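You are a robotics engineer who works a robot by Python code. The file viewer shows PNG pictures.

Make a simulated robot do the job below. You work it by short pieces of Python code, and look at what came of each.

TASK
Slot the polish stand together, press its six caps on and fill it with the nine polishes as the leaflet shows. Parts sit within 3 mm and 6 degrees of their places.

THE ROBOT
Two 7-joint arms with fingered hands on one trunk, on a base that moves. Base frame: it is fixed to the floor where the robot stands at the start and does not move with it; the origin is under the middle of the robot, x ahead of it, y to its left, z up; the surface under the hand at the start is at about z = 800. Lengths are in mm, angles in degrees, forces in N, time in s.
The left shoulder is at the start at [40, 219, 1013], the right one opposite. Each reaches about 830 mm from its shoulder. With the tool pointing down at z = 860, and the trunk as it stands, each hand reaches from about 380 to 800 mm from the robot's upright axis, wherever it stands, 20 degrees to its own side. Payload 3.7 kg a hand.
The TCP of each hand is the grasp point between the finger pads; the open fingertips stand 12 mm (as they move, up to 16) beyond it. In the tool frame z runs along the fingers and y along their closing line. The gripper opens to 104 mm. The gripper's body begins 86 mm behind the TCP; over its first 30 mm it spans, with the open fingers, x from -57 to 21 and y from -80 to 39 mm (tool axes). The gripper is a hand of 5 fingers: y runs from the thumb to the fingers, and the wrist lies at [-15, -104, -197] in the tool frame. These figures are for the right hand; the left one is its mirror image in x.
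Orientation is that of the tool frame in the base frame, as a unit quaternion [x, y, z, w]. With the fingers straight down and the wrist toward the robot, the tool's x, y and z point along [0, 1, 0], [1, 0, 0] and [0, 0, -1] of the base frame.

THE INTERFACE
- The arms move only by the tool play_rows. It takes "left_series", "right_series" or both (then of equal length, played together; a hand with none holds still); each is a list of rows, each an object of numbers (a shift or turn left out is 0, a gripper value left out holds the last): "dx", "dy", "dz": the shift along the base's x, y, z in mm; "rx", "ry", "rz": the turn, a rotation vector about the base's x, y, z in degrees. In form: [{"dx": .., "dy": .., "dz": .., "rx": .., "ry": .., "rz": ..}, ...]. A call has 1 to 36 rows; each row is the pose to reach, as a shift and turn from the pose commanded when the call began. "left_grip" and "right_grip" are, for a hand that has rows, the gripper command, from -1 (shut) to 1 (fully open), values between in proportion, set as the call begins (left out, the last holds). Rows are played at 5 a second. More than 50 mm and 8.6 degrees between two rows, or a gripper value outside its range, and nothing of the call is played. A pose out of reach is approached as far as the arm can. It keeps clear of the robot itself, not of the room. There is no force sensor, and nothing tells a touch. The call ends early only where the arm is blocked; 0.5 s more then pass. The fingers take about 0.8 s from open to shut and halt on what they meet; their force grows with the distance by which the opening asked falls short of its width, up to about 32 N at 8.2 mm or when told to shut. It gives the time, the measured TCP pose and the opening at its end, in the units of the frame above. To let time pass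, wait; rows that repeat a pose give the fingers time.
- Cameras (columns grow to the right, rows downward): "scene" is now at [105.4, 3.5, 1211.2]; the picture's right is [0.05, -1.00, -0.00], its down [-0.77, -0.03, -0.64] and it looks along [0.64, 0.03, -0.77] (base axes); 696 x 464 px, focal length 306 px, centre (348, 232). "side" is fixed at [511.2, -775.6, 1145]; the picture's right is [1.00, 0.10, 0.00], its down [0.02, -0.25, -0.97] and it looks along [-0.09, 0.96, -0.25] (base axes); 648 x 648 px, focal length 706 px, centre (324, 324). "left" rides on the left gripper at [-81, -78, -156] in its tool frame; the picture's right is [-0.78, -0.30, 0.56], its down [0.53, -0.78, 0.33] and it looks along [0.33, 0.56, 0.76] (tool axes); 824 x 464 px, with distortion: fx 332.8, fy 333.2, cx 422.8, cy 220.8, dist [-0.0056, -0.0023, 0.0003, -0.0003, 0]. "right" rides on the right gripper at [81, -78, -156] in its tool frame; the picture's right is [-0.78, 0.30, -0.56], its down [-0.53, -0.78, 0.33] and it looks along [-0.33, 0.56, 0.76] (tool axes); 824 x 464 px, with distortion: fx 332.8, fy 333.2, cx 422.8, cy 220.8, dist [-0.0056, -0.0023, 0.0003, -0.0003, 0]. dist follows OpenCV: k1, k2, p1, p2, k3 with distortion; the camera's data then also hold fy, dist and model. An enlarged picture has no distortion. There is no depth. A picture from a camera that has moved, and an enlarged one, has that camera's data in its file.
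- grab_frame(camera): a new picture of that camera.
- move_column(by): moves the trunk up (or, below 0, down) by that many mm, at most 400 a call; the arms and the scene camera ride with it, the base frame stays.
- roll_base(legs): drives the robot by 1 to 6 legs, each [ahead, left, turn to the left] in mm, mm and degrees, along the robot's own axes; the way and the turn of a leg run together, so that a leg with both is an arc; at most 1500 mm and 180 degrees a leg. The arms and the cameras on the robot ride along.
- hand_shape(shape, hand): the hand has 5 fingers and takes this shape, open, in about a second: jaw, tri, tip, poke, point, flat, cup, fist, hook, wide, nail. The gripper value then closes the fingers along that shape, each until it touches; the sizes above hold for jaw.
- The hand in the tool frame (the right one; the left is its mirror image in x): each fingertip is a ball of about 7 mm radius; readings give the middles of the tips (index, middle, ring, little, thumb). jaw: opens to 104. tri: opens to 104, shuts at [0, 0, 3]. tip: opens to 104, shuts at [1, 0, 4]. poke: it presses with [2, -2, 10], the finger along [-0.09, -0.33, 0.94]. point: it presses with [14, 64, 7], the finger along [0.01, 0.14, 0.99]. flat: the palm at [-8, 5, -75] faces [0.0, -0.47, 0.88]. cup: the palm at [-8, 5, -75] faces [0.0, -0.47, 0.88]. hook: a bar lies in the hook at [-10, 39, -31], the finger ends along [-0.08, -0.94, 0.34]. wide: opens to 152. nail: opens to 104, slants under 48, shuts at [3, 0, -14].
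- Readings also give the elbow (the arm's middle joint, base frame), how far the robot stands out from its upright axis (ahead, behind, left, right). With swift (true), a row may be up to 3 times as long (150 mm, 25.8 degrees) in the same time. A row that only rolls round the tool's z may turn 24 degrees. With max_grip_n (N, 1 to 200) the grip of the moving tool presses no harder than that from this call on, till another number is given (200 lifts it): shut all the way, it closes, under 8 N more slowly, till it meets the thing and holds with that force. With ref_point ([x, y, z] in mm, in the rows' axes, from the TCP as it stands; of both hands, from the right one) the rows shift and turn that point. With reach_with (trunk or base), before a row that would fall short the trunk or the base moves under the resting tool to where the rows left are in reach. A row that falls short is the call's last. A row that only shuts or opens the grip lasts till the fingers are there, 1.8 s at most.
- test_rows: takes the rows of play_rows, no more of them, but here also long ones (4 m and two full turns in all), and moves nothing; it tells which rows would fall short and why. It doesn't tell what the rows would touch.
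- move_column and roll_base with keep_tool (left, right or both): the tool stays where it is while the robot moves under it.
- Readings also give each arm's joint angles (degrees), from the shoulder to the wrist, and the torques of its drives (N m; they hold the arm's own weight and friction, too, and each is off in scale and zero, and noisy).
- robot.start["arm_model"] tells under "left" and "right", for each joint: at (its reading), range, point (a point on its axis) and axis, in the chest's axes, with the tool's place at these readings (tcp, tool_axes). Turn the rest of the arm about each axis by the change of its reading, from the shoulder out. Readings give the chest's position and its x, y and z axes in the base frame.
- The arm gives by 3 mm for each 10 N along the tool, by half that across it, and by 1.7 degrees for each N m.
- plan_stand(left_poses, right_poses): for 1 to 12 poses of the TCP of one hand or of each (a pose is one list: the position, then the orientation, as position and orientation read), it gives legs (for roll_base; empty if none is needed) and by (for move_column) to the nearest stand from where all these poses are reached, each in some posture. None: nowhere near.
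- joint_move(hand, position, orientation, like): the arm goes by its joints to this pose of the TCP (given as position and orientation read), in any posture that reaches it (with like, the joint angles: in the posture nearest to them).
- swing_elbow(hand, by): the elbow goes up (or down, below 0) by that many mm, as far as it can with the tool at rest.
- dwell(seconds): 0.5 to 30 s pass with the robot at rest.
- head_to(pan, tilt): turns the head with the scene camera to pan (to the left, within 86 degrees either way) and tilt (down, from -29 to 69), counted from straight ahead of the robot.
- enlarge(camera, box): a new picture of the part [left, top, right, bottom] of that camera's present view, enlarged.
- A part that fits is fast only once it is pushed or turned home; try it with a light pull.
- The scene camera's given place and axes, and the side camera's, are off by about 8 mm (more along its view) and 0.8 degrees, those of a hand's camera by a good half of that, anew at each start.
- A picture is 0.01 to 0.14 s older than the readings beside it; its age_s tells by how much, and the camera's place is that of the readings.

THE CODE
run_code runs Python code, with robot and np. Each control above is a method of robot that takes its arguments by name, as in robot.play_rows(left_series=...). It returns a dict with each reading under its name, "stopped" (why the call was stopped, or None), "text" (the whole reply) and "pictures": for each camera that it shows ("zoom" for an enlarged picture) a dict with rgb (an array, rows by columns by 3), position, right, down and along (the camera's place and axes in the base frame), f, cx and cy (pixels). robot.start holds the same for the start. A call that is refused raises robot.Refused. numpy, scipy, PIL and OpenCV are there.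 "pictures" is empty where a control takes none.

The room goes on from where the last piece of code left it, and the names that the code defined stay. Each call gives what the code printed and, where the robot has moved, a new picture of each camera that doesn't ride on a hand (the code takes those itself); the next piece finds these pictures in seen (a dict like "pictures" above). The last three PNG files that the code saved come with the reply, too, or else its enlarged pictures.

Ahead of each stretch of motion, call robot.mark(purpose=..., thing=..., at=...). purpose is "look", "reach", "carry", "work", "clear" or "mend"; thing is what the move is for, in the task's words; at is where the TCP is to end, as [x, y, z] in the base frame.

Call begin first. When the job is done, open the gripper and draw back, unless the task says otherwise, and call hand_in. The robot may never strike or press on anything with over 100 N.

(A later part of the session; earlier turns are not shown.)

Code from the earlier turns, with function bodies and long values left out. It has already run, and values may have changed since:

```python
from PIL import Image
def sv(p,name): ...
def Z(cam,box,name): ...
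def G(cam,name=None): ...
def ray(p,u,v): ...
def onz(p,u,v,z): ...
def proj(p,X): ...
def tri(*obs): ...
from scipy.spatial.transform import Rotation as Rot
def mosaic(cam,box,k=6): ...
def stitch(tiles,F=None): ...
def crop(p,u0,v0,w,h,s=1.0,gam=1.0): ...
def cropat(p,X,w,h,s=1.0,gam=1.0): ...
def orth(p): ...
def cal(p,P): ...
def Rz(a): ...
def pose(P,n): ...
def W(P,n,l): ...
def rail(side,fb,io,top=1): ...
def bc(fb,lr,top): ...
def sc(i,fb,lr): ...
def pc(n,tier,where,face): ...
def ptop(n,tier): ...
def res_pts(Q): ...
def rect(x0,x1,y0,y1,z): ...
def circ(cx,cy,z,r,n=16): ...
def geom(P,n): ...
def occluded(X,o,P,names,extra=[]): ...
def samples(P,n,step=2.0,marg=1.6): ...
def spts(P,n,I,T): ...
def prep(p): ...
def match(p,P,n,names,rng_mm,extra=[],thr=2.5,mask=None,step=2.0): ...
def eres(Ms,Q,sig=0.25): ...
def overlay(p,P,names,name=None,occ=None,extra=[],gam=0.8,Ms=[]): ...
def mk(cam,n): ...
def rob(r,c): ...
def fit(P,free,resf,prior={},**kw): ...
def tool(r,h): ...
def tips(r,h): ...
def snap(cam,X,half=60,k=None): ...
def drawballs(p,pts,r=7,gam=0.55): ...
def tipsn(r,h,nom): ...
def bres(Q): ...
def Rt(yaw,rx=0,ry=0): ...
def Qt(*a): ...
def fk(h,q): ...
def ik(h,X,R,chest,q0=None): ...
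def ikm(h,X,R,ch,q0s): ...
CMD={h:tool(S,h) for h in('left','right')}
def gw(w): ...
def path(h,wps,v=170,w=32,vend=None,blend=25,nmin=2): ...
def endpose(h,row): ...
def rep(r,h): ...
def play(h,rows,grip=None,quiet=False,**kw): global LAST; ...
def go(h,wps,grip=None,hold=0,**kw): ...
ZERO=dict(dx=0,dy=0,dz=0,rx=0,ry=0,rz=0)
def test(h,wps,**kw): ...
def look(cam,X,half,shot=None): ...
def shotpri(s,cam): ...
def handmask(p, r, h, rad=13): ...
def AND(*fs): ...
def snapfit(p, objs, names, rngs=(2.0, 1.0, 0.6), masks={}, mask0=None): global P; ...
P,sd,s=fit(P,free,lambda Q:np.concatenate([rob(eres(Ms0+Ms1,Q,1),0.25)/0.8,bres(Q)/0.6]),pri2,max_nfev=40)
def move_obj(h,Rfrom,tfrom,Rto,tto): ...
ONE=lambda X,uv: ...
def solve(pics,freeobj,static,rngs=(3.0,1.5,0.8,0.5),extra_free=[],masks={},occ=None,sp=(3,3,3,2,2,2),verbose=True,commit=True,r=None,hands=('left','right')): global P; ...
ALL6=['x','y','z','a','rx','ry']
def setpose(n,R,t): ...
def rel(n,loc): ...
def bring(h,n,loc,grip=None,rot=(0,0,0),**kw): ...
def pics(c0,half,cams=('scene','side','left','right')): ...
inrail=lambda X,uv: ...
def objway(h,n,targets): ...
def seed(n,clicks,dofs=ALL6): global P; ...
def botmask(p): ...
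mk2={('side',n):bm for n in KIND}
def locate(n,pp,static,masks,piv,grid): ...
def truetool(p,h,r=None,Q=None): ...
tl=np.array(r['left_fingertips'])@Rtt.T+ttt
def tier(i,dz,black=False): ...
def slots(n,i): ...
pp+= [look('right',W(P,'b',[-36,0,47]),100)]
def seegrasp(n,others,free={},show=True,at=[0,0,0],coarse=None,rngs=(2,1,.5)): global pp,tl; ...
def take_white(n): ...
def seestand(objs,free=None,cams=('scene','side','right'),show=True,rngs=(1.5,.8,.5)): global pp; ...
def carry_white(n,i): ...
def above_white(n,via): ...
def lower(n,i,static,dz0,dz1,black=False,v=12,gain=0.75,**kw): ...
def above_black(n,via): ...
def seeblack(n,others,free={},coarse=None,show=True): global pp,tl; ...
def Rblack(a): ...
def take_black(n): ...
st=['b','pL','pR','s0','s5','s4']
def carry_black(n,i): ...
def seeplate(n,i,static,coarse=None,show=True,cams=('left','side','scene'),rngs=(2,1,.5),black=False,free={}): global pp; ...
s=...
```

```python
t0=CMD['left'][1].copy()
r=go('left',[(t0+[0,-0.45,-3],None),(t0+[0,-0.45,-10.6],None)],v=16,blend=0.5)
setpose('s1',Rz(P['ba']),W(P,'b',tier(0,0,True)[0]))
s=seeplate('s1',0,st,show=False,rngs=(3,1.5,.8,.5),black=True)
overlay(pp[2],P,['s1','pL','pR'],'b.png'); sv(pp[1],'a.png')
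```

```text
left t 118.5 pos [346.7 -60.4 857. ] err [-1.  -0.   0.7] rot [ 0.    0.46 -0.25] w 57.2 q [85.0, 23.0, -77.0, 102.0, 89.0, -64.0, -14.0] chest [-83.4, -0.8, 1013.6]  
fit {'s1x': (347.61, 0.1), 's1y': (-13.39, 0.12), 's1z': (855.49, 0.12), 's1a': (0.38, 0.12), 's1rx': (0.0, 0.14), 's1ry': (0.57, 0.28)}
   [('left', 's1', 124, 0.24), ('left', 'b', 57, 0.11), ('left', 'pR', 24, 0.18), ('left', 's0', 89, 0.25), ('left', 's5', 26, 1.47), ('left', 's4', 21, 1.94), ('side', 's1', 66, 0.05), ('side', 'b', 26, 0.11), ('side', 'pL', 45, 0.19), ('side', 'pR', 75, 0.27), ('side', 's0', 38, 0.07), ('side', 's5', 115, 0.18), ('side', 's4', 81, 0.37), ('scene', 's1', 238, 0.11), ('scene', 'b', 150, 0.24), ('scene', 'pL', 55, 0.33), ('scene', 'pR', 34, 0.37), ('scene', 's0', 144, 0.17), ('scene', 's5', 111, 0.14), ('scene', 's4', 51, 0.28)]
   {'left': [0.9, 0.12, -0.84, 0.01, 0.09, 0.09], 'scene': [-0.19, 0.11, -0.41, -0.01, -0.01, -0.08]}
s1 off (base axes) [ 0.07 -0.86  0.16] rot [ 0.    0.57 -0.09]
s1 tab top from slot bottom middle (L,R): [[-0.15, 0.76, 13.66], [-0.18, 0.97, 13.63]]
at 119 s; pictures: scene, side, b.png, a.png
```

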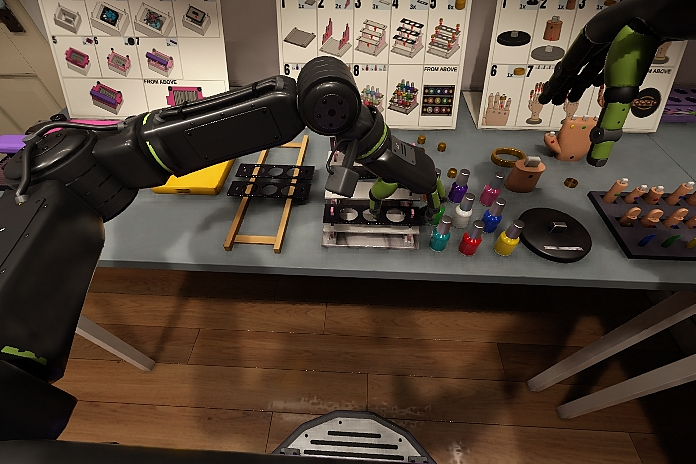

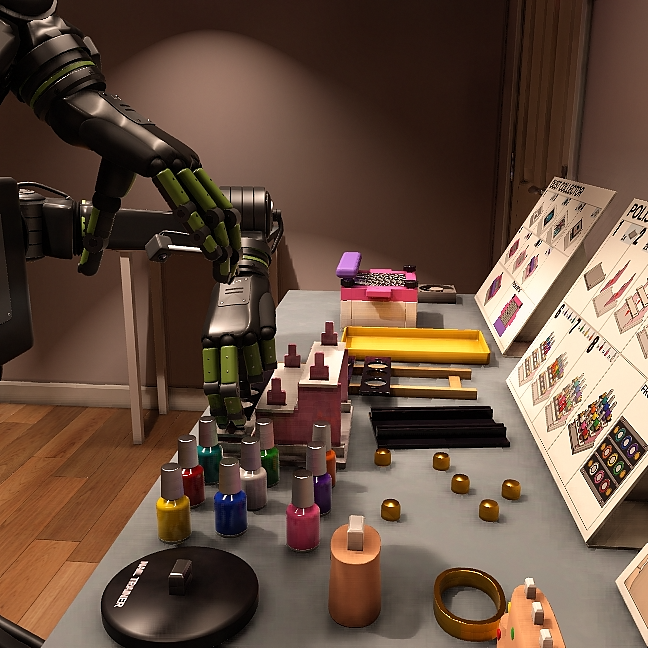

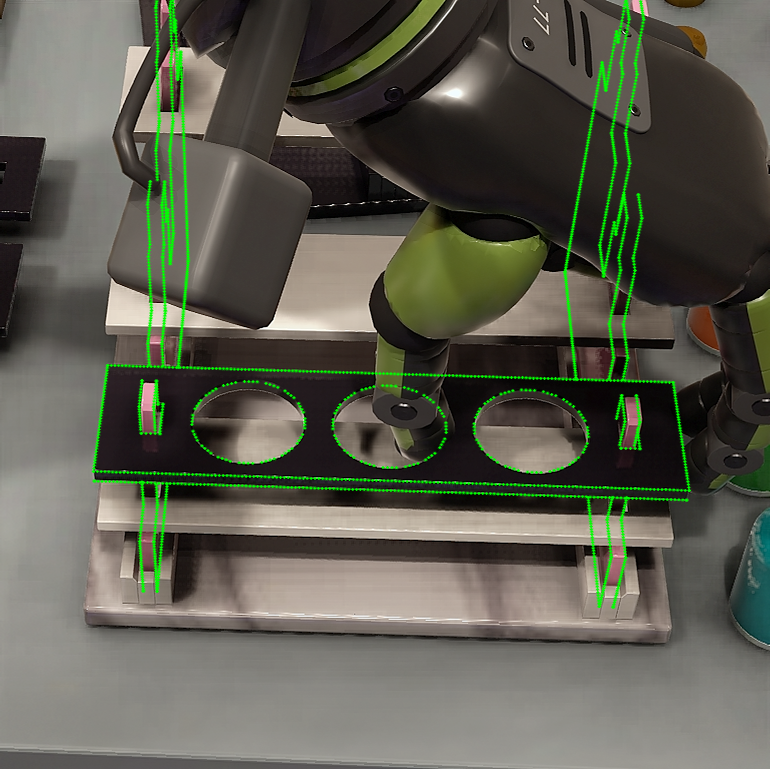

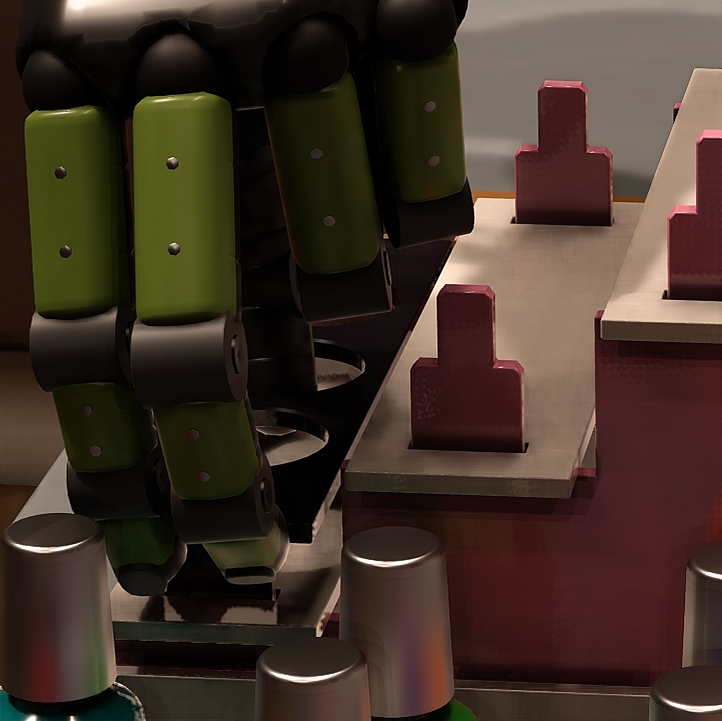

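```python
def release_black(name):
    t0=CMD['left'][1].copy()
    robot.mark(purpose='clear',thing=name,at=(t0+[0,0,45]).tolist())
    play('left',[dict(ZERO,dy=0.4),dict(ZERO,dy=0.7),dict(ZERO,dy=0.7,dz=1)],grip=gw(68))
    return CMD['left'][1].copy()
t0=release_black('black plate on the front tier')
r=above_black('s2',lambda g,Rg:[(t0+[-2,0,62],None),([352,140,925],Rg)])
seeblack('s2',['s2','s3','b'],free={'s2':['x','y','a']},show=False)
r=take_black('s2')
seeblack('s2',['s2','s3','b'],free={'s2':ALL6},coarse=[2,3,4,3,3,1.5])
seestand(['s0','s5','s4','s1'],{k:ALL6 for k in['pL','pR','s0','s5','s4','s1']},rngs=(2,1,.5)); rel('s1',tier(0,0,True)[0])
```

```text
left t 120.0 pos [348.2 -59.3 858.7] err [0.5 0.4 1.4] rot [ 0.    0.46 -0.25] w 69.5 q [85.0, 23.0, -76.0, 101.0, 89.0, -64.0, -14.0] chest [-83.4, -0.9, 1013.6]  
every row is in reach
left fingertips at the last pose, as now bent (base frame): [[430.0, 96.0, 831.0], [448.0, 95.0, 834.0], [456.0, 143.0, 896.0], [467.0, 145.0, 904.0], [440.0, 178.0, 832.0]]
left t 124.1 pos [439.5 135.9 835.8] err [ 0.4 -0.5  0.4] rot [ 0.15  0.69 -0.35] w 69.5 q [80.0, 43.0, -70.0, 86.0, 106.0, -72.0, -53.0] chest [-82.4, 0.4, 1009.1]  
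fit {'s2x': (440.13, 0.06), 's2y': (181.71, 0.12), 's2a': (-0.68, 0.07)}
   [('left', 's2', 89, 0.04), ('left', 's3', 34, 0.53), ('left', 'b', 7, 0.04), ('side', 's2', 134, 0.12), ('side', 's3', 170, 0.15), ('side', 'b', 29, 0.13), ('scene', 's2', 262, 0.08), ('scene', 's3', 176, 0.16), ('scene', 'b', 45, 0.11)]
   {'left': [1.26, 0.46, -0.61, -0.05, 0.07, 0.01], 'scene': [-0.01, -0.05, -0.19, -0.01, -0.0, 0.01]}
true-cmd [-0.47  0.78 -0.31] [ 0.23  0.72 -0.34]
tips in s2 [[-10.1, -84.9, 14.1], [8.3, -85.4, 15.4], [-0.8, -3.1, 14.8]]
left t 125.6 pos [441.3 134.  816.9] err [ 1.4 -0.3 -0.5] rot [ 0.11  0.23 -0.04] w 69.5 q [78.0, 43.0, -70.0, 87.0, 104.0, -70.0, -54.0] chest [-82.3, 0.3, 1009.1]  
left t 127.1 pos [441.3 134.  817.1] err [ 1.4 -0.3 -0.3] rot [ 0.11  0.23 -0.04] w 56.5 q [78.0, 43.0, -70.0, 87.0, 104.0, -70.0, -54.0] chest [-82.4, 0.3, 1009.1]  
locate [-0.2  3.  -0.1  0.  -0.4  1.5] 0.86
fit {'s2x': (439.77, 0.1), 's2y': (181.19, 0.15), 's2z': (819.54, 0.14), 's2a': (0.24, 0.13), 's2rx': (0.44, 0.15), 's2ry': (5.36, 0.21)}
   [('left', 's2', 170, 0.09), ('left', 's3', 50, 0.09), ('left', 'b', 9, 0.11), ('side', 's2', 77, 0.13), ('side', 's3', 151, 0.13), ('side', 'b', 30, 0.18), ('scene', 's2', 247, 0.12), ('scene', 's3', 132, 0.21), ('scene', 'b', 46, 0.1)]
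   {'left': [0.24, 0.11, -0.04, -0.01, 0.03, 0.03], 'scene': [-0.05, 0.07, -0.2, -0.01, -0.01, 0.01]}
true-cmd [ 1.27 -0.12 -0.55] [ 0.15  0.23 -0.06]
tips in s2 [[-6.0, -81.9, -8.0], [9.9, -82.4, -3.1], [2.5, -9.9, -6.2]]
fit {'pLx': (393.18, 0.14), 'pLy': (51.85, 0.17), 'pLz': (809.12, 0.14), 'pLa': (0.45, 0.1), 'pLrx': (-0.02, 0.13), 'pLry': (-0.04, 0.11), 'pRx': (393.83, 0.13), 'pRy': (-76.14, 0.15), 'pRz': (809.22, 0.13), 'pRa': (0.5, 0.09), 'pRrx': (-0.03, 0.12), 'pRry': (-0.02, 0.11), 's0x': (347.65, 0.12), 's0y': (-12.87, 0.12), 's0z': (835.49, 0.27), 's0a': (0.48, 0.13), 's0rx': (0.02, 0.2), 's0ry': (-1.15, 0.63), 's5x': (393.19, 0.05), 's5y': (-11.94, 0.09), 's5z': (865.32, 0.08), 's5a': (0.5, 0.06), 's5rx': (-0.03, 0.06), 's5ry': (-0.06, 0.18), 's4x': (439.07, 0.04), 's4y': (-11.99, 0.1), 's4z': (895.31, 0.08), 's4a': (0.39, 0.05), 's4rx': (-0.0, 0.06), 's4ry': (-0.22, 0.15), 's1x': (347.61, 0.05), 's1y': (-12.97, 0.08), 's1z': (855.27, 0.07), 's1a': (0.37, 0.05), 's1rx': (-0.02, 0.06), 's1ry': (0.23, 0.19)}
   [('scene', 'pL', 150, 0.08), ('scene', 'pR', 156, 0.06), ('scene', 's0', 142, 0.13), ('scene', 's5', 233, 0.11), ('scene', 's4', 232, 0.07), ('scene', 's1', 273, 0.15), ('scene', 'b', 156, 0.15), ('side', 'pL', 162, 0.11), ('side', 'pR', 187, 0.12), ('side', 's0', 52, 0.18), ('side', 's5', 147, 0.05), ('side', 's4', 237, 0.04), ('side', 's1', 228, 0.04), ('side', 'b', 132, 0.13), ('right', 'pL', 119, 0.13), ('right', 'pR', 145, 0.12), ('right', 's0', 138, 0.04), ('right', 's5', 235, 0.05), ('right', 's4', 241, 0.07), ('right', 's1', 254, 0.08), ('right', 'b', 171, 0.16)]
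   {'scene': [-0.1, 0.23, -0.61, 0.01, -0.0, -0.01], 'right': [1.47, 0.81, -0.68, -0.0, -0.02, 0.06]}
pL off (base axes) [ 0.71 -0.15 -0.21] rot [-0.02 -0.04 -0.02]
pR off (base axes) [ 0.32 -0.14 -0.11] rot [-0.03 -0.02  0.04]
s1 off (base axes) [ 0.13 -0.47 -0.06] rot [-0.02  0.23 -0.09]
at 127 s; pictures: scene, side, a.png, b.png, c.png
```

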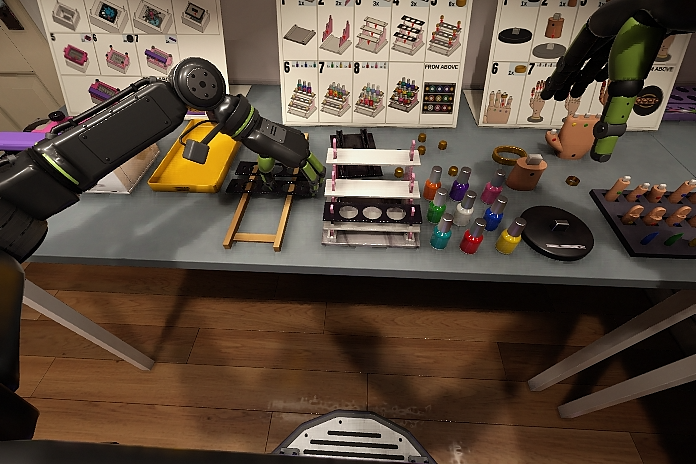

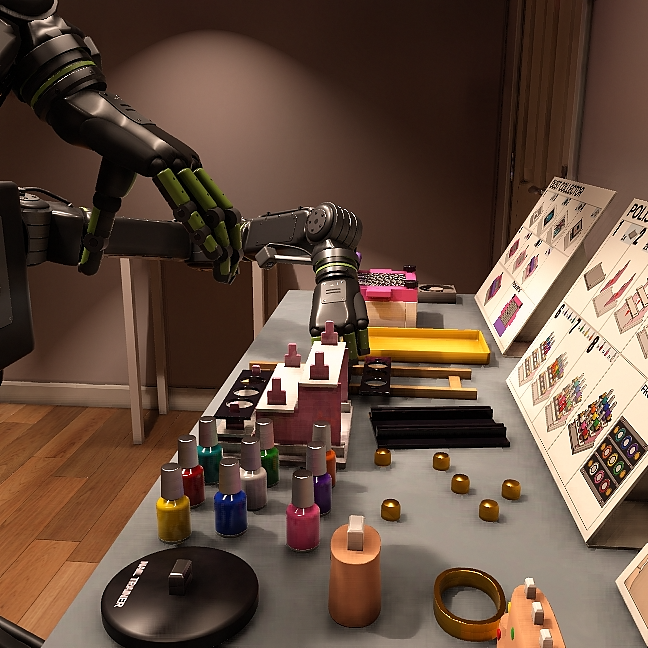

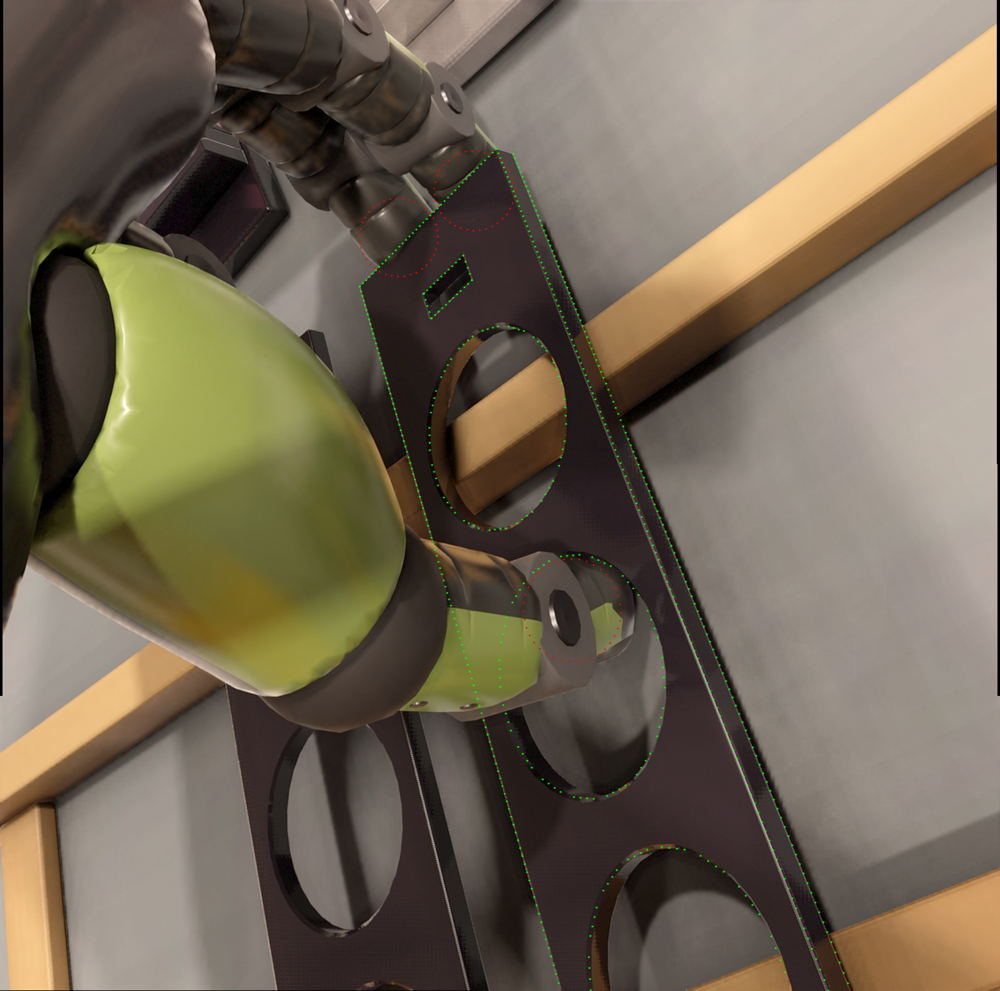

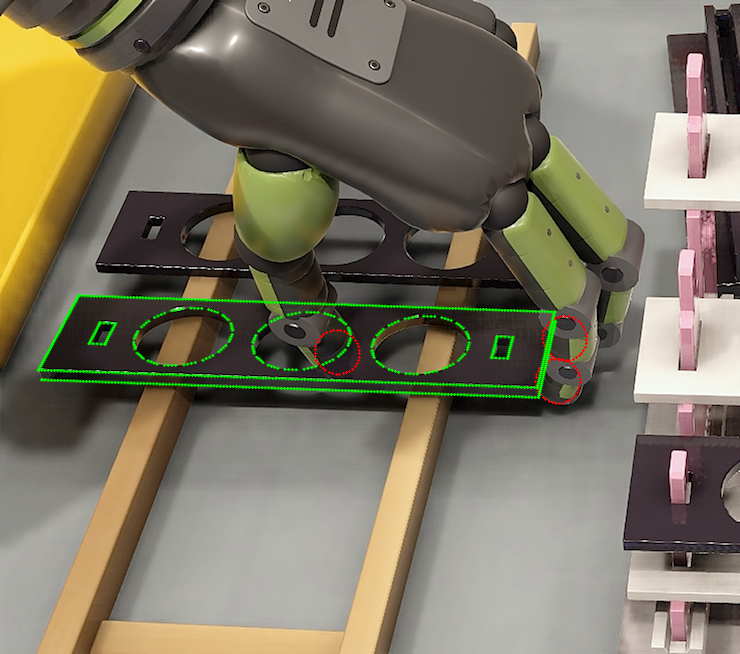

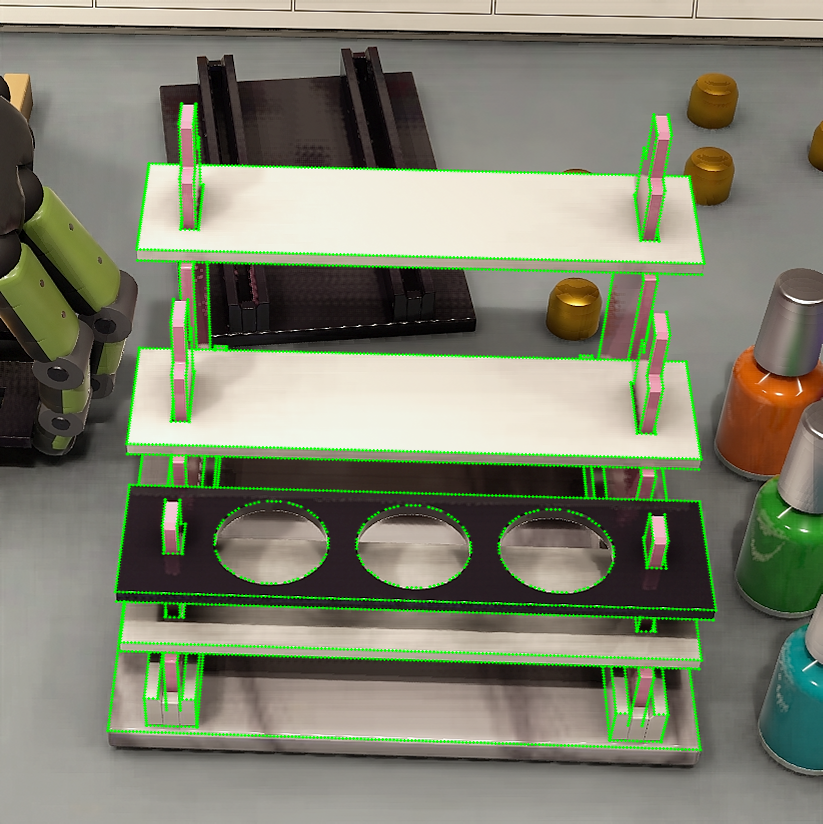

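```python
st=['b','pL','pR','s0','s5','s4','s1']
def carry_black(n,i,h=19.5):
    loc,rot=tier(i,h,True); loc=np.array(loc); t0=CMD['left'][1].copy()
    wp=objway('left',n,[(loc+[-3,194,26],rot),(loc+[-3,0,24],rot),(loc,rot)])
    robot.mark(purpose='carry',thing='black plate to its tier',at=(wp[-1][0]-[0,0,h]).tolist())
    return go('left',[(t0+[0,4,30],None)]+wp,v=140,blend=22)
r=carry_black('s2',1)
s=seeplate('s2',1,st,coarse=[3,8,5,3,3,3],rngs=(1.5,.8,.5),cams=('left','side','scene','right'),black=True)
```

```text
left t 131.2 pos [393.4 -58.8 904.1] err [-0.4  0.2  1. ] rot [-0.09  0.31  0.02] w 56.2 q [90.0, 21.0, -74.0, 94.0, 92.0, -66.0, -23.0] chest [-81.9, -1.0, 1008.6]  
locate [ 0.3 -0.8 -0.2  0.4  1.1  1.6] 0.6
fit {'s2x': (394.01, 0.05), 's2y': (-10.88, 0.1), 's2z': (906.46, 0.07), 's2a': (0.12, 0.06), 's2rx': (0.39, 0.08), 's2ry': (-0.38, 0.18)}
   [('left', 's2', 170, 0.08), ('left', 'b', 27, 0.1), ('left', 'pR', 55, 0.06), ('left', 's0', 34, 0.01), ('left', 's5', 123, 0.09), ('left', 's4', 26, 0.05), ('left', 's1', 129, 0.06), ('side', 's2', 134, 0.07), ('side', 'b', 38, 0.07), ('side', 'pL', 110, 0.13), ('side', 'pR', 141, 0.12), ('side', 's5', 98, 0.05), ('side', 's4', 242, 0.06), ('side', 's1', 101, 0.05), ('scene', 's2', 254, 0.11), ('scene', 'b', 66, 0.15), ('scene', 'pL', 103, 0.09), ('scene', 'pR', 75, 0.06), ('scene', 's0', 143, 0.13), ('scene', 's5', 229, 0.14), ('scene', 's4', 72, 0.05), ('scene', 's1', 270, 0.17), ('right', 's2', 125, 0.06), ('right', 'b', 46, 0.15), ('right', 'pL', 24, 0.24), ('right', 'pR', 42, 0.12), ('right', 's0', 85, 0.06), ('right', 's5', 141, 0.06), ('right', 's1', 202, 0.09)]
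   {'left': [1.15, 0.16, 0.3, -0.03, 0.05, -0.01], 'scene': [-0.0, 0.08, -0.67, -0.02, -0.01, -0.0], 'right': [1.07, 0.09, -0.93, 0.0, 0.02, 0.02]}
s2 off (base axes) [ 0.57  1.22 21.13] rot [ 0.39 -0.38 -0.35]
s2 tab top from slot bottom middle (L,R): [[-0.85, -1.31, -7.77], [-0.42, -1.29, -6.79]]
at 131 s; pictures: scene, side, a.png, b.png, c.png
```

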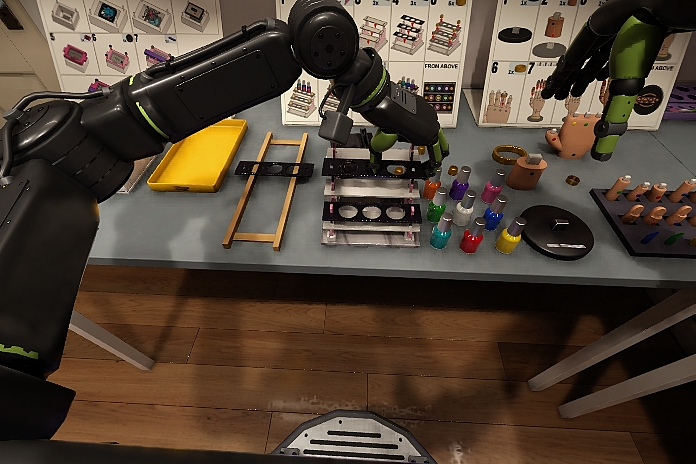

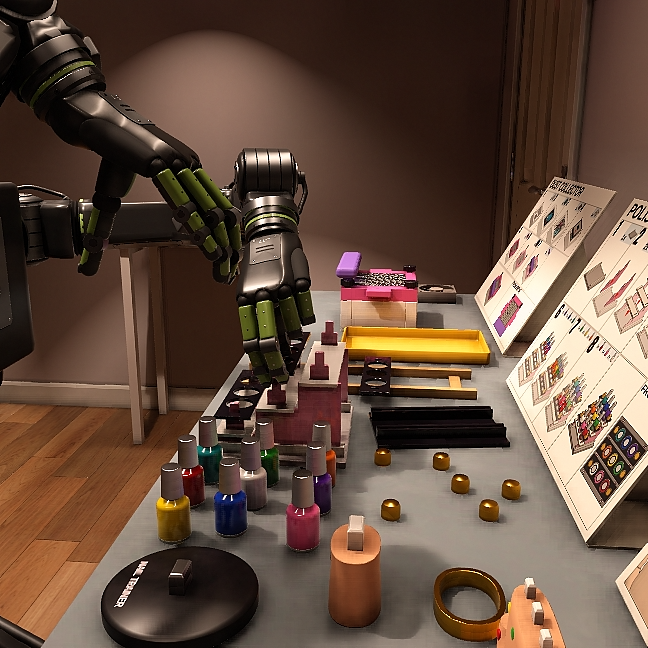

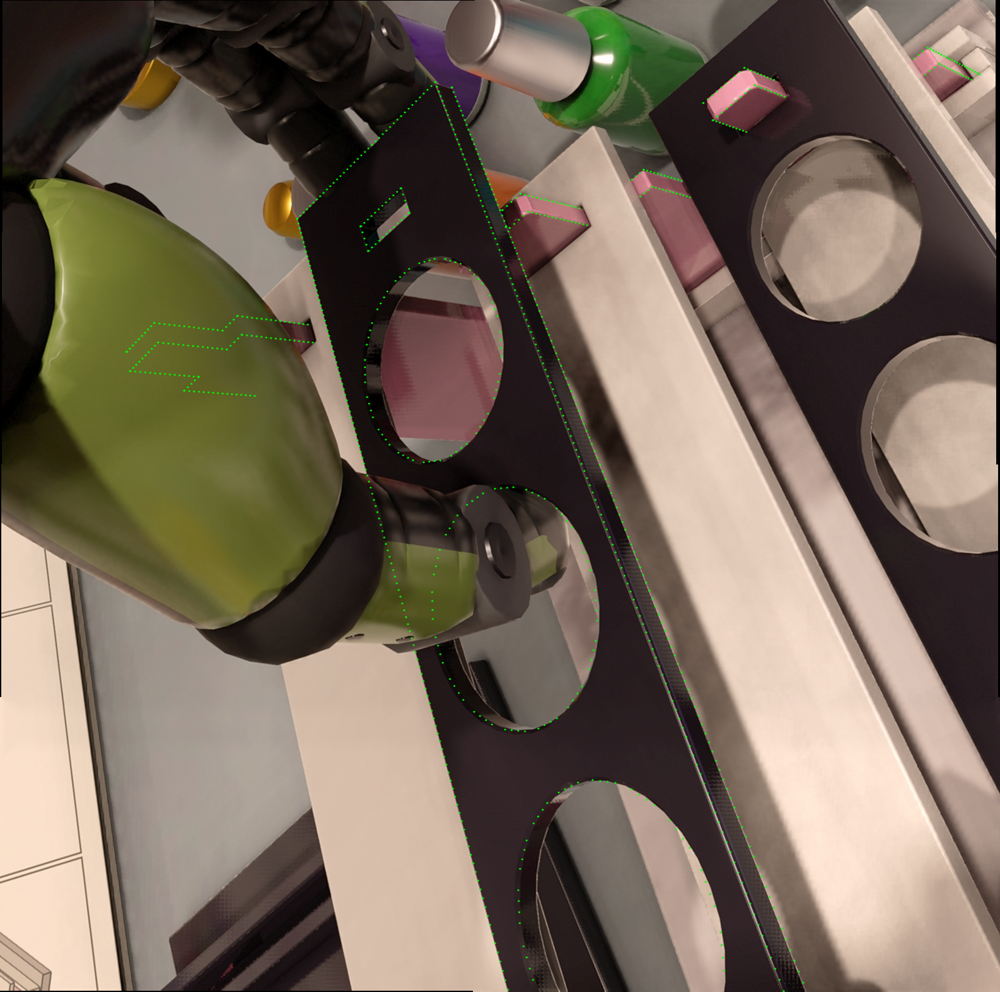

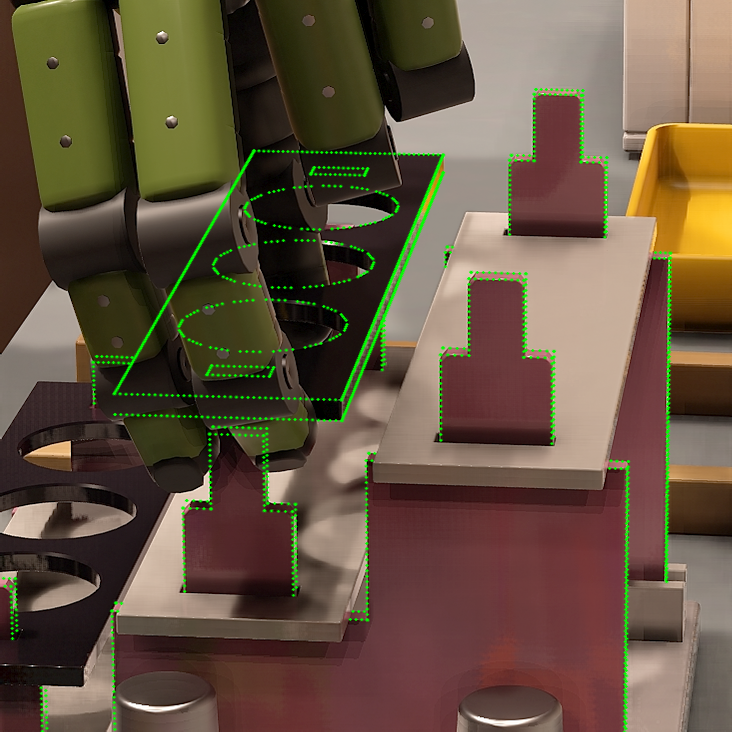

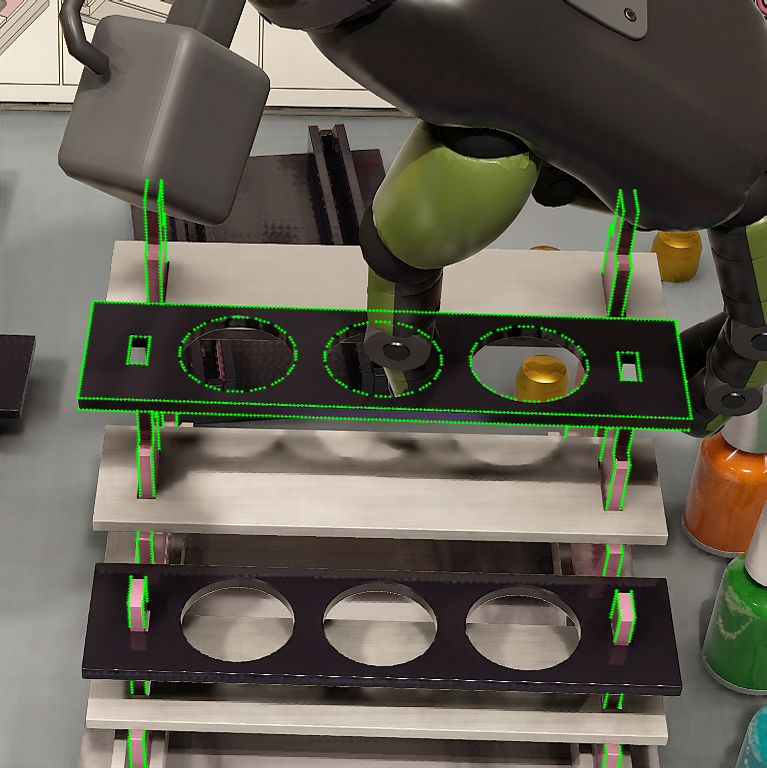

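```python
def seat_black(n,i,name):
    s=lower(n,i,st,None,15.3,black=True)
    if not(np.abs(s[:,1]).max()<0.8 and np.abs(s[:,0]).max()<1.0): return False
    robot.mark(purpose='work',thing=name,at=(CMD['left'][1]-[0,0,16]).tolist())
    s=lower(n,i,st,14.8,9.5,black=True,rngs=(3,1.5,.8,.5))
    if s[:,2].min()<2.8: return False
    t0=CMD['left'][1].copy(); dz=14-s[:,2].mean()+1.0
    go('left',[(t0+[0,0.3*s[:,1].mean(),-dz],None)],v=18)
    setpose(n,Rz(P['ba']),W(P,'b',tier(i,0,True)[0]))
    s=seeplate(n,i,st,show=False,rngs=(3,1.5,.8,.5),black=True); return s[:,2].min()>13
ok=seat_black('s2',1,'black plate down over the middle tabs'); print(ok)
overlay(pp[2],P,['s2','pL','pR'],'b.png');
```

```text
left t 132.4 pos [394.6 -59.5 898.8] err [1.1 0.5 1.2] rot [ 0.32  0.04 -0.29] w 56.2 q [90.0, 21.0, -74.0, 94.0, 92.0, -65.0, -22.0] chest [-81.9, -1.0, 1008.6]  
fit {'s2x': (393.55, 0.05), 's2y': (-11.67, 0.11), 's2z': (900.0, 0.07), 's2a': (0.1, 0.07), 's2rx': (0.37, 0.08), 's2ry': (-0.31, 0.19)}
   [('left', 's2', 176, 0.09), ('left', 'b', 27, 0.08), ('left', 'pR', 48, 0.06), ('left', 's0', 33, 0.01), ('left', 's5', 119, 0.09), ('left', 's4', 51, 0.1), ('left', 's1', 130, 0.07), ('side', 's2', 127, 0.03), ('side', 'b', 38, 0.07), ('side', 'pL', 105, 0.13), ('side', 'pR', 131, 0.12), ('side', 's5', 91, 0.06), ('side', 's4', 240, 0.05), ('side', 's1', 95, 0.05), ('scene', 's2', 252, 0.11), ('scene', 'b', 59, 0.14), ('scene', 'pL', 85, 0.09), ('scene', 'pR', 58, 0.09), ('scene', 's0', 143, 0.13), ('scene', 's5', 171, 0.17), ('scene', 's4', 85, 0.07), ('scene', 's1', 269, 0.17)]
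   {'left': [1.14, 0.32, 0.96, 0.01, 0.09, 0.03], 'scene': [-0.1, 0.12, -0.65, -0.01, -0.0, -0.0]}
s2 off (base axes) [ 0.1   0.44 14.67] rot [ 0.37 -0.31 -0.36]
s2 tab top from slot bottom middle (L,R): [[-0.35, -0.48, -1.29], [0.11, -0.46, -0.37]]
left t 133.5 pos [394.  -59.1 893.3] err [0.4 1.2 0.6] rot [0.4  0.2  0.04] w 56.2 q [89.0, 21.0, -74.0, 94.0, 91.0, -65.0, -22.0] chest [-81.9, -1.0, 1008.6]  
fit {'s2x': (392.94, 0.06), 's2y': (-12.62, 0.1), 's2z': (895.22, 0.07), 's2a': (0.52, 0.07), 's2rx': (0.02, 0.09), 's2ry': (0.42, 0.19)}
   [('left', 's2', 175, 0.1), ('left', 'b', 30, 0.11), ('left', 'pR', 54, 0.09), ('left', 's0', 33, 0.04), ('left', 's5', 118, 0.1), ('left', 's4', 73, 0.03), ('left', 's1', 134, 0.08), ('side', 's2', 123, 0.06), ('side', 'b', 39, 0.07), ('side', 'pL', 101, 0.13), ('side', 'pR', 125, 0.12), ('side', 's5', 83, 0.05), ('side', 's4', 234, 0.05), ('side', 's1', 84, 0.06), ('scene', 's2', 253, 0.11), ('scene', 'b', 59, 0.13), ('scene', 'pL', 81, 0.09), ('scene', 'pR', 58, 0.07), ('scene', 's0', 143, 0.14), ('scene', 's5', 168, 0.17), ('scene', 's4', 149, 0.09), ('scene', 's1', 269, 0.17)]
   {'left': [1.23, 0.53, -0.47, -0.02, 0.1, 0.05], 'scene': [-0.0, -0.05, -0.53, -0.03, -0.01, 0.01]}
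s2 off (base axes) [-0.52 -0.51  9.89] rot [0.02 0.42 0.05]
s2 tab top from slot bottom middle (L,R): [[0.76, 0.5, 3.89], [0.28, 0.52, 4.03]]
left t 135.0 pos [393.5 -60.1 883.6] err [-0.1  0.1  1.9] rot [0.4  0.2  0.04] w 55.9 q [88.0, 21.0, -75.0, 94.0, 90.0, -64.0, -22.0] chest [-81.9, -1.0, 1008.6]  
fit {'s2x': (393.45, 0.07), 's2y': (-11.75, 0.11), 's2z': (885.26, 0.08), 's2a': (-0.07, 0.09), 's2rx': (-0.14, 0.1), 's2ry': (0.64, 0.19)}
   [('left', 's2', 165, 0.06), ('left', 'b', 26, 0.14), ('left', 'pR', 62, 0.07), ('left', 's0', 32, 0.04), ('left', 's5', 111, 0.1), ('left', 's4', 58, 0.03), ('left', 's1', 134, 0.08), ('side', 's2', 119, 0.1), ('side', 'b', 39, 0.07), ('side', 'pL', 98, 0.14), ('side', 'pR', 116, 0.17), ('side', 's5', 72, 0.13), ('side', 's4', 217, 0.08), ('side', 's1', 70, 0.1), ('scene', 's2', 245, 0.13), ('scene', 'b', 59, 0.12), ('scene', 'pL', 80, 0.08), ('scene', 'pR', 68, 0.07), ('scene', 's0', 142, 0.14), ('scene', 's5', 150, 0.19), ('scene', 's4', 112, 0.1), ('scene', 's1', 271, 0.17)]
   {'left': [0.53, 0.47, -0.27, 0.01, 0.11, 0.04], 'scene': [0.12, -0.01, -0.52, -0.03, -0.03, 0.04]}
s2 off (base axes) [-0.    0.36 -0.07] rot [-0.14  0.64 -0.54]
s2 tab top from slot bottom middle (L,R): [[-0.53, -0.39, 14.01], [0.32, -0.37, 13.8]]
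True
at 135 s; pictures: scene, side, b.png
```

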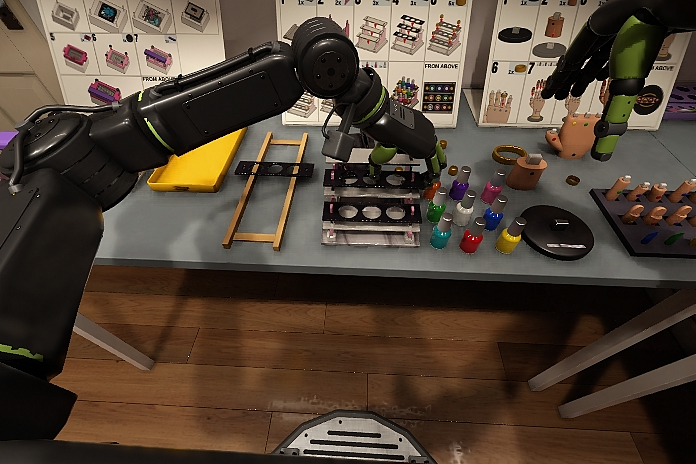

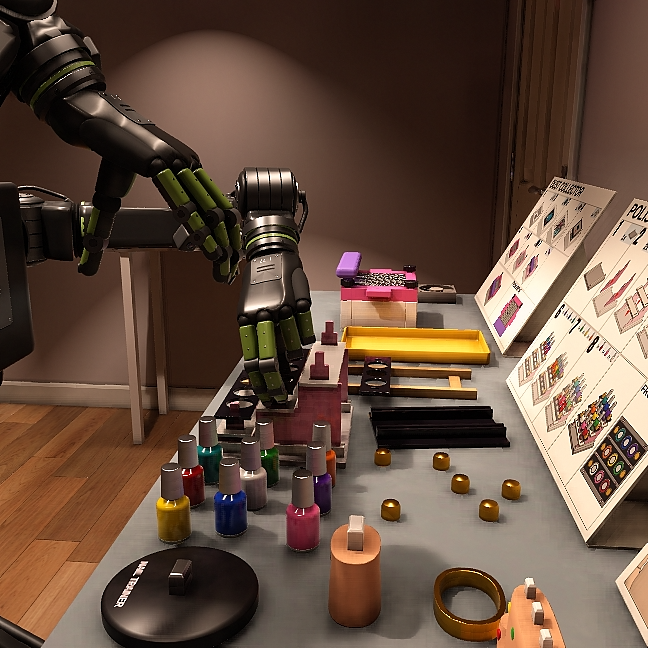

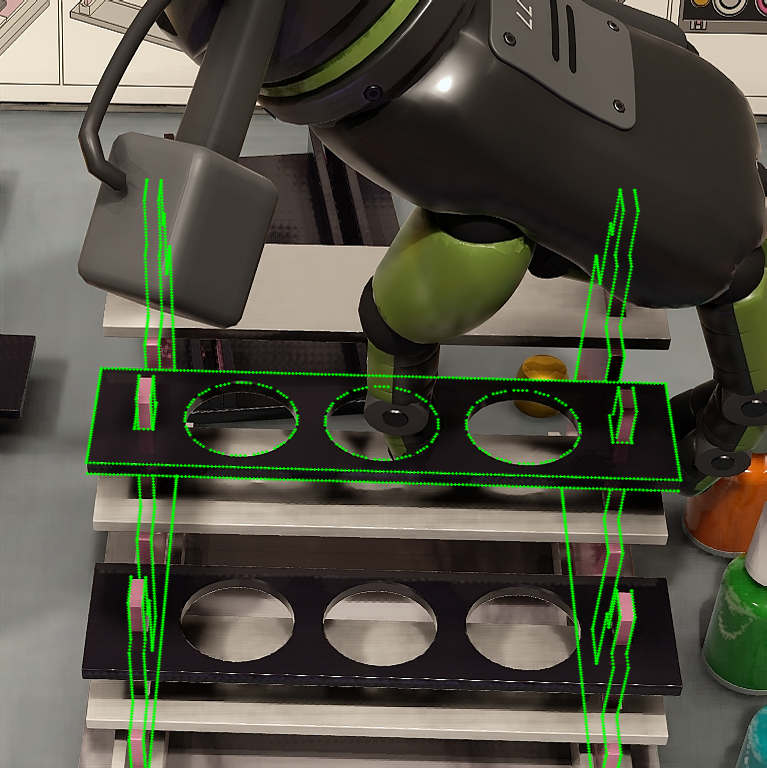

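```python
t0=release_black('black plate on the middle tier')
def Rblack(a): return Rz(a)@Rot.from_rotvec(np.radians([-1.1,-3,0])).as_matrix()@Rt(-90)
r=above_black('s3',lambda g,Rg:[(t0+[-2,0,66],None),([430,140,955],Rg)])
seeblack('s3',['s3','b'],free={'s3':['x','y','a']},show=False)
def take_black(n):
    t0=CMD['left'][1].copy(); m=np.array([.25,.25,.5])@tl; Rg=Rblack(P[n+'a']+0.15)
    d=np.array([-m[0],-45.8-m[1],0])
    go('left',[(t0+d+[0,0,-5],Rg),(t0+d+[0,0,-2.2-m[2]],Rg)],v=30,blend=2)
    return play('left',[ZERO]*3,grip=-1,max_grip_n=12)
r=take_black('s3')
seeblack('s3',['s3','b'],free={'s3':ALL6},coarse=[2,6,4,3,3,2.5])
seestand(['s0','s5','s4','s1','s2'],{k:ALL6 for k in['pL','pR','s5','s4','s2']},rngs=(2,1,.5),show=False); rel('s2',tier(1,0,True)[0])
```

```text
left t 136.5 pos [393.8 -58.7 882.4] err [ 0.2  0.8 -0.3] rot [0.4  0.2  0.04] w 67.8 q [88.0, 22.0, -75.0, 94.0, 90.0, -64.0, -22.0] chest [-81.9, -1.0, 1008.6]  
every row is in reach
left fingertips at the last pose, as now bent (base frame): [[485.0, 95.0, 832.0], [503.0, 95.0, 833.0], [517.0, 144.0, 893.0], [527.0, 145.0, 900.0], [496.0, 178.0, 832.0]]
left t 140.5 pos [493.2 136.9 835.1] err [-0.9  1.2 -0.3] rot [-0.02  0.24 -0.08] w 67.8 q [81.0, 31.0, -67.0, 62.0, 107.0, -82.0, -62.0] chest [-82.3, 0.0, 1011.2]  
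fit {'s3x': (495.38, 0.07), 's3y': (181.06, 0.21), 's3a': (-0.68, 0.07)}
   [('left', 's3', 184, 0.06), ('side', 's3', 161, 0.09), ('side', 'b', 31, 0.1), ('scene', 's3', 263, 0.08), ('scene', 'b', 15, 0.12)]
   {'left': [0.15, -0.6, -0.24, 0.02, -0.01, -0.02], 'scene': [0.02, -0.1, -0.1, -0.0, -0.0, -0.01]}
true-cmd [-1.42  0.82  0.01] [-0.05  0.25 -0.08]
tips in s3 [[-10.9, -84.9, 14.2], [7.4, -85.8, 14.9], [-0.9, -3.0, 14.6]]
left t 141.8 pos [495.1 134.6 818.6] err [-0.3  0.5 -0. ] rot [-0.02  0.24 -0.27] w 67.8 q [80.0, 30.0, -67.0, 62.0, 106.0, -80.0, -63.0] chest [-82.2, -0.1, 1011.2]  
left t 143.1 pos [495.1 134.7 818.7] err [-0.3  0.6  0.1] rot [-0.02  0.24 -0.27] w 57.1 q [80.0, 30.0, -67.0, 62.0, 106.0, -80.0, -63.0] chest [-82.2, -0.1, 1011.2]  
locate [-0.5  1.5  0.1 -0.3 -0.6  1.1] 0.83
fit {'s3x': (495.03, 0.13), 's3y': (180.68, 0.32), 's3z': (817.57, 0.55), 's3a': (-0.48, 0.13), 's3rx': (-0.09, 0.16), 's3ry': (0.9, 0.21)}
   [('left', 's3', 163, 0.04), ('side', 's3', 77, 0.06), ('side', 'b', 31, 0.07), ('scene', 's3', 249, 0.14), ('scene', 'b', 15, 0.09)]
   {'left': [0.58, 0.21, -0.28, -0.01, 0.05, 0.01], 'scene': [0.0, -0.02, -0.09, 0.01, 0.01, -0.01]}
true-cmd [-0.78  1.16 -0.23] [ 0.02  0.27 -0.29]
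tips in s3 [[-7.4, -81.2, -3.3], [8.0, -81.6, -1.8], [0.6, -8.1, -3.2]]
fit {'pLx': (393.07, 0.16), 'pLy': (51.85, 0.24), 'pLz': (809.17, 0.15), 'pLa': (0.41, 0.13), 'pLrx': (0.01, 0.19), 'pLry': (-0.02, 0.12), 'pRx': (394.01, 0.13), 'pRy': (-76.2, 0.22), 'pRz': (809.23, 0.14), 'pRa': (0.46, 0.12), 'pRrx': (-0.03, 0.17), 'pRry': (-0.04, 0.11), 's5x': (393.24, 0.09), 's5y': (-11.98, 0.1), 's5z': (865.36, 0.16), 's5a': (0.59, 0.09), 's5rx': (0.01, 0.12), 's5ry': (-0.56, 0.4), 's4x': (439.1, 0.04), 's4y': (-12.04, 0.08), 's4z': (895.31, 0.07), 's4a': (0.42, 0.05), 's4rx': (0.03, 0.05), 's4ry': (-0.25, 0.15), 's2x': (393.48, 0.04), 's2y': (-11.77, 0.07), 's2z': (885.25, 0.06), 's2a': (0.03, 0.05), 's2rx': (-0.01, 0.05), 's2ry': (0.28, 0.17)}
   [('scene', 'pL', 116, 0.07), ('scene', 'pR', 117, 0.05), ('scene', 's5', 151, 0.15), ('scene', 's4', 233, 0.05), ('scene', 's2', 279, 0.16), ('scene', 'b', 151, 0.16), ('scene', 's0', 143, 0.13), ('scene', 's1', 270, 0.15), ('side', 'pL', 136, 0.13), ('side', 'pR', 179, 0.12), ('side', 's5', 86, 0.07), ('side', 's4', 243, 0.03), ('side', 's2', 280, 0.09), ('side', 'b', 132, 0.12), ('side', 's0', 52, 0.13), ('side', 's1', 186, 0.09), ('right', 'pL', 81, 0.13), ('right', 'pR', 108, 0.09), ('right', 's5', 143, 0.06), ('right', 's4', 227, 0.06), ('right', 's2', 290, 0.07), ('right', 'b', 155, 0.14), ('right', 's0', 138, 0.02), ('right', 's1', 252, 0.09)]
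   {'scene': [-0.07, 0.01, -0.6, -0.02, -0.01, 0.02], 'right': [1.62, 0.12, -0.7, -0.01, 0.07, 0.03]}
pL off (base axes) [ 0.59 -0.15 -0.16] rot [ 0.01 -0.02 -0.05]
pR off (base axes) [ 0.49 -0.2  -0.1 ] rot [-0.03 -0.04 -0.01]
s2 off (base axes) [-0.01  0.38 -0.08] rot [-0.01  0.28 -0.44]
at 143 s; pictures: scene, side, a.png, b.png
```

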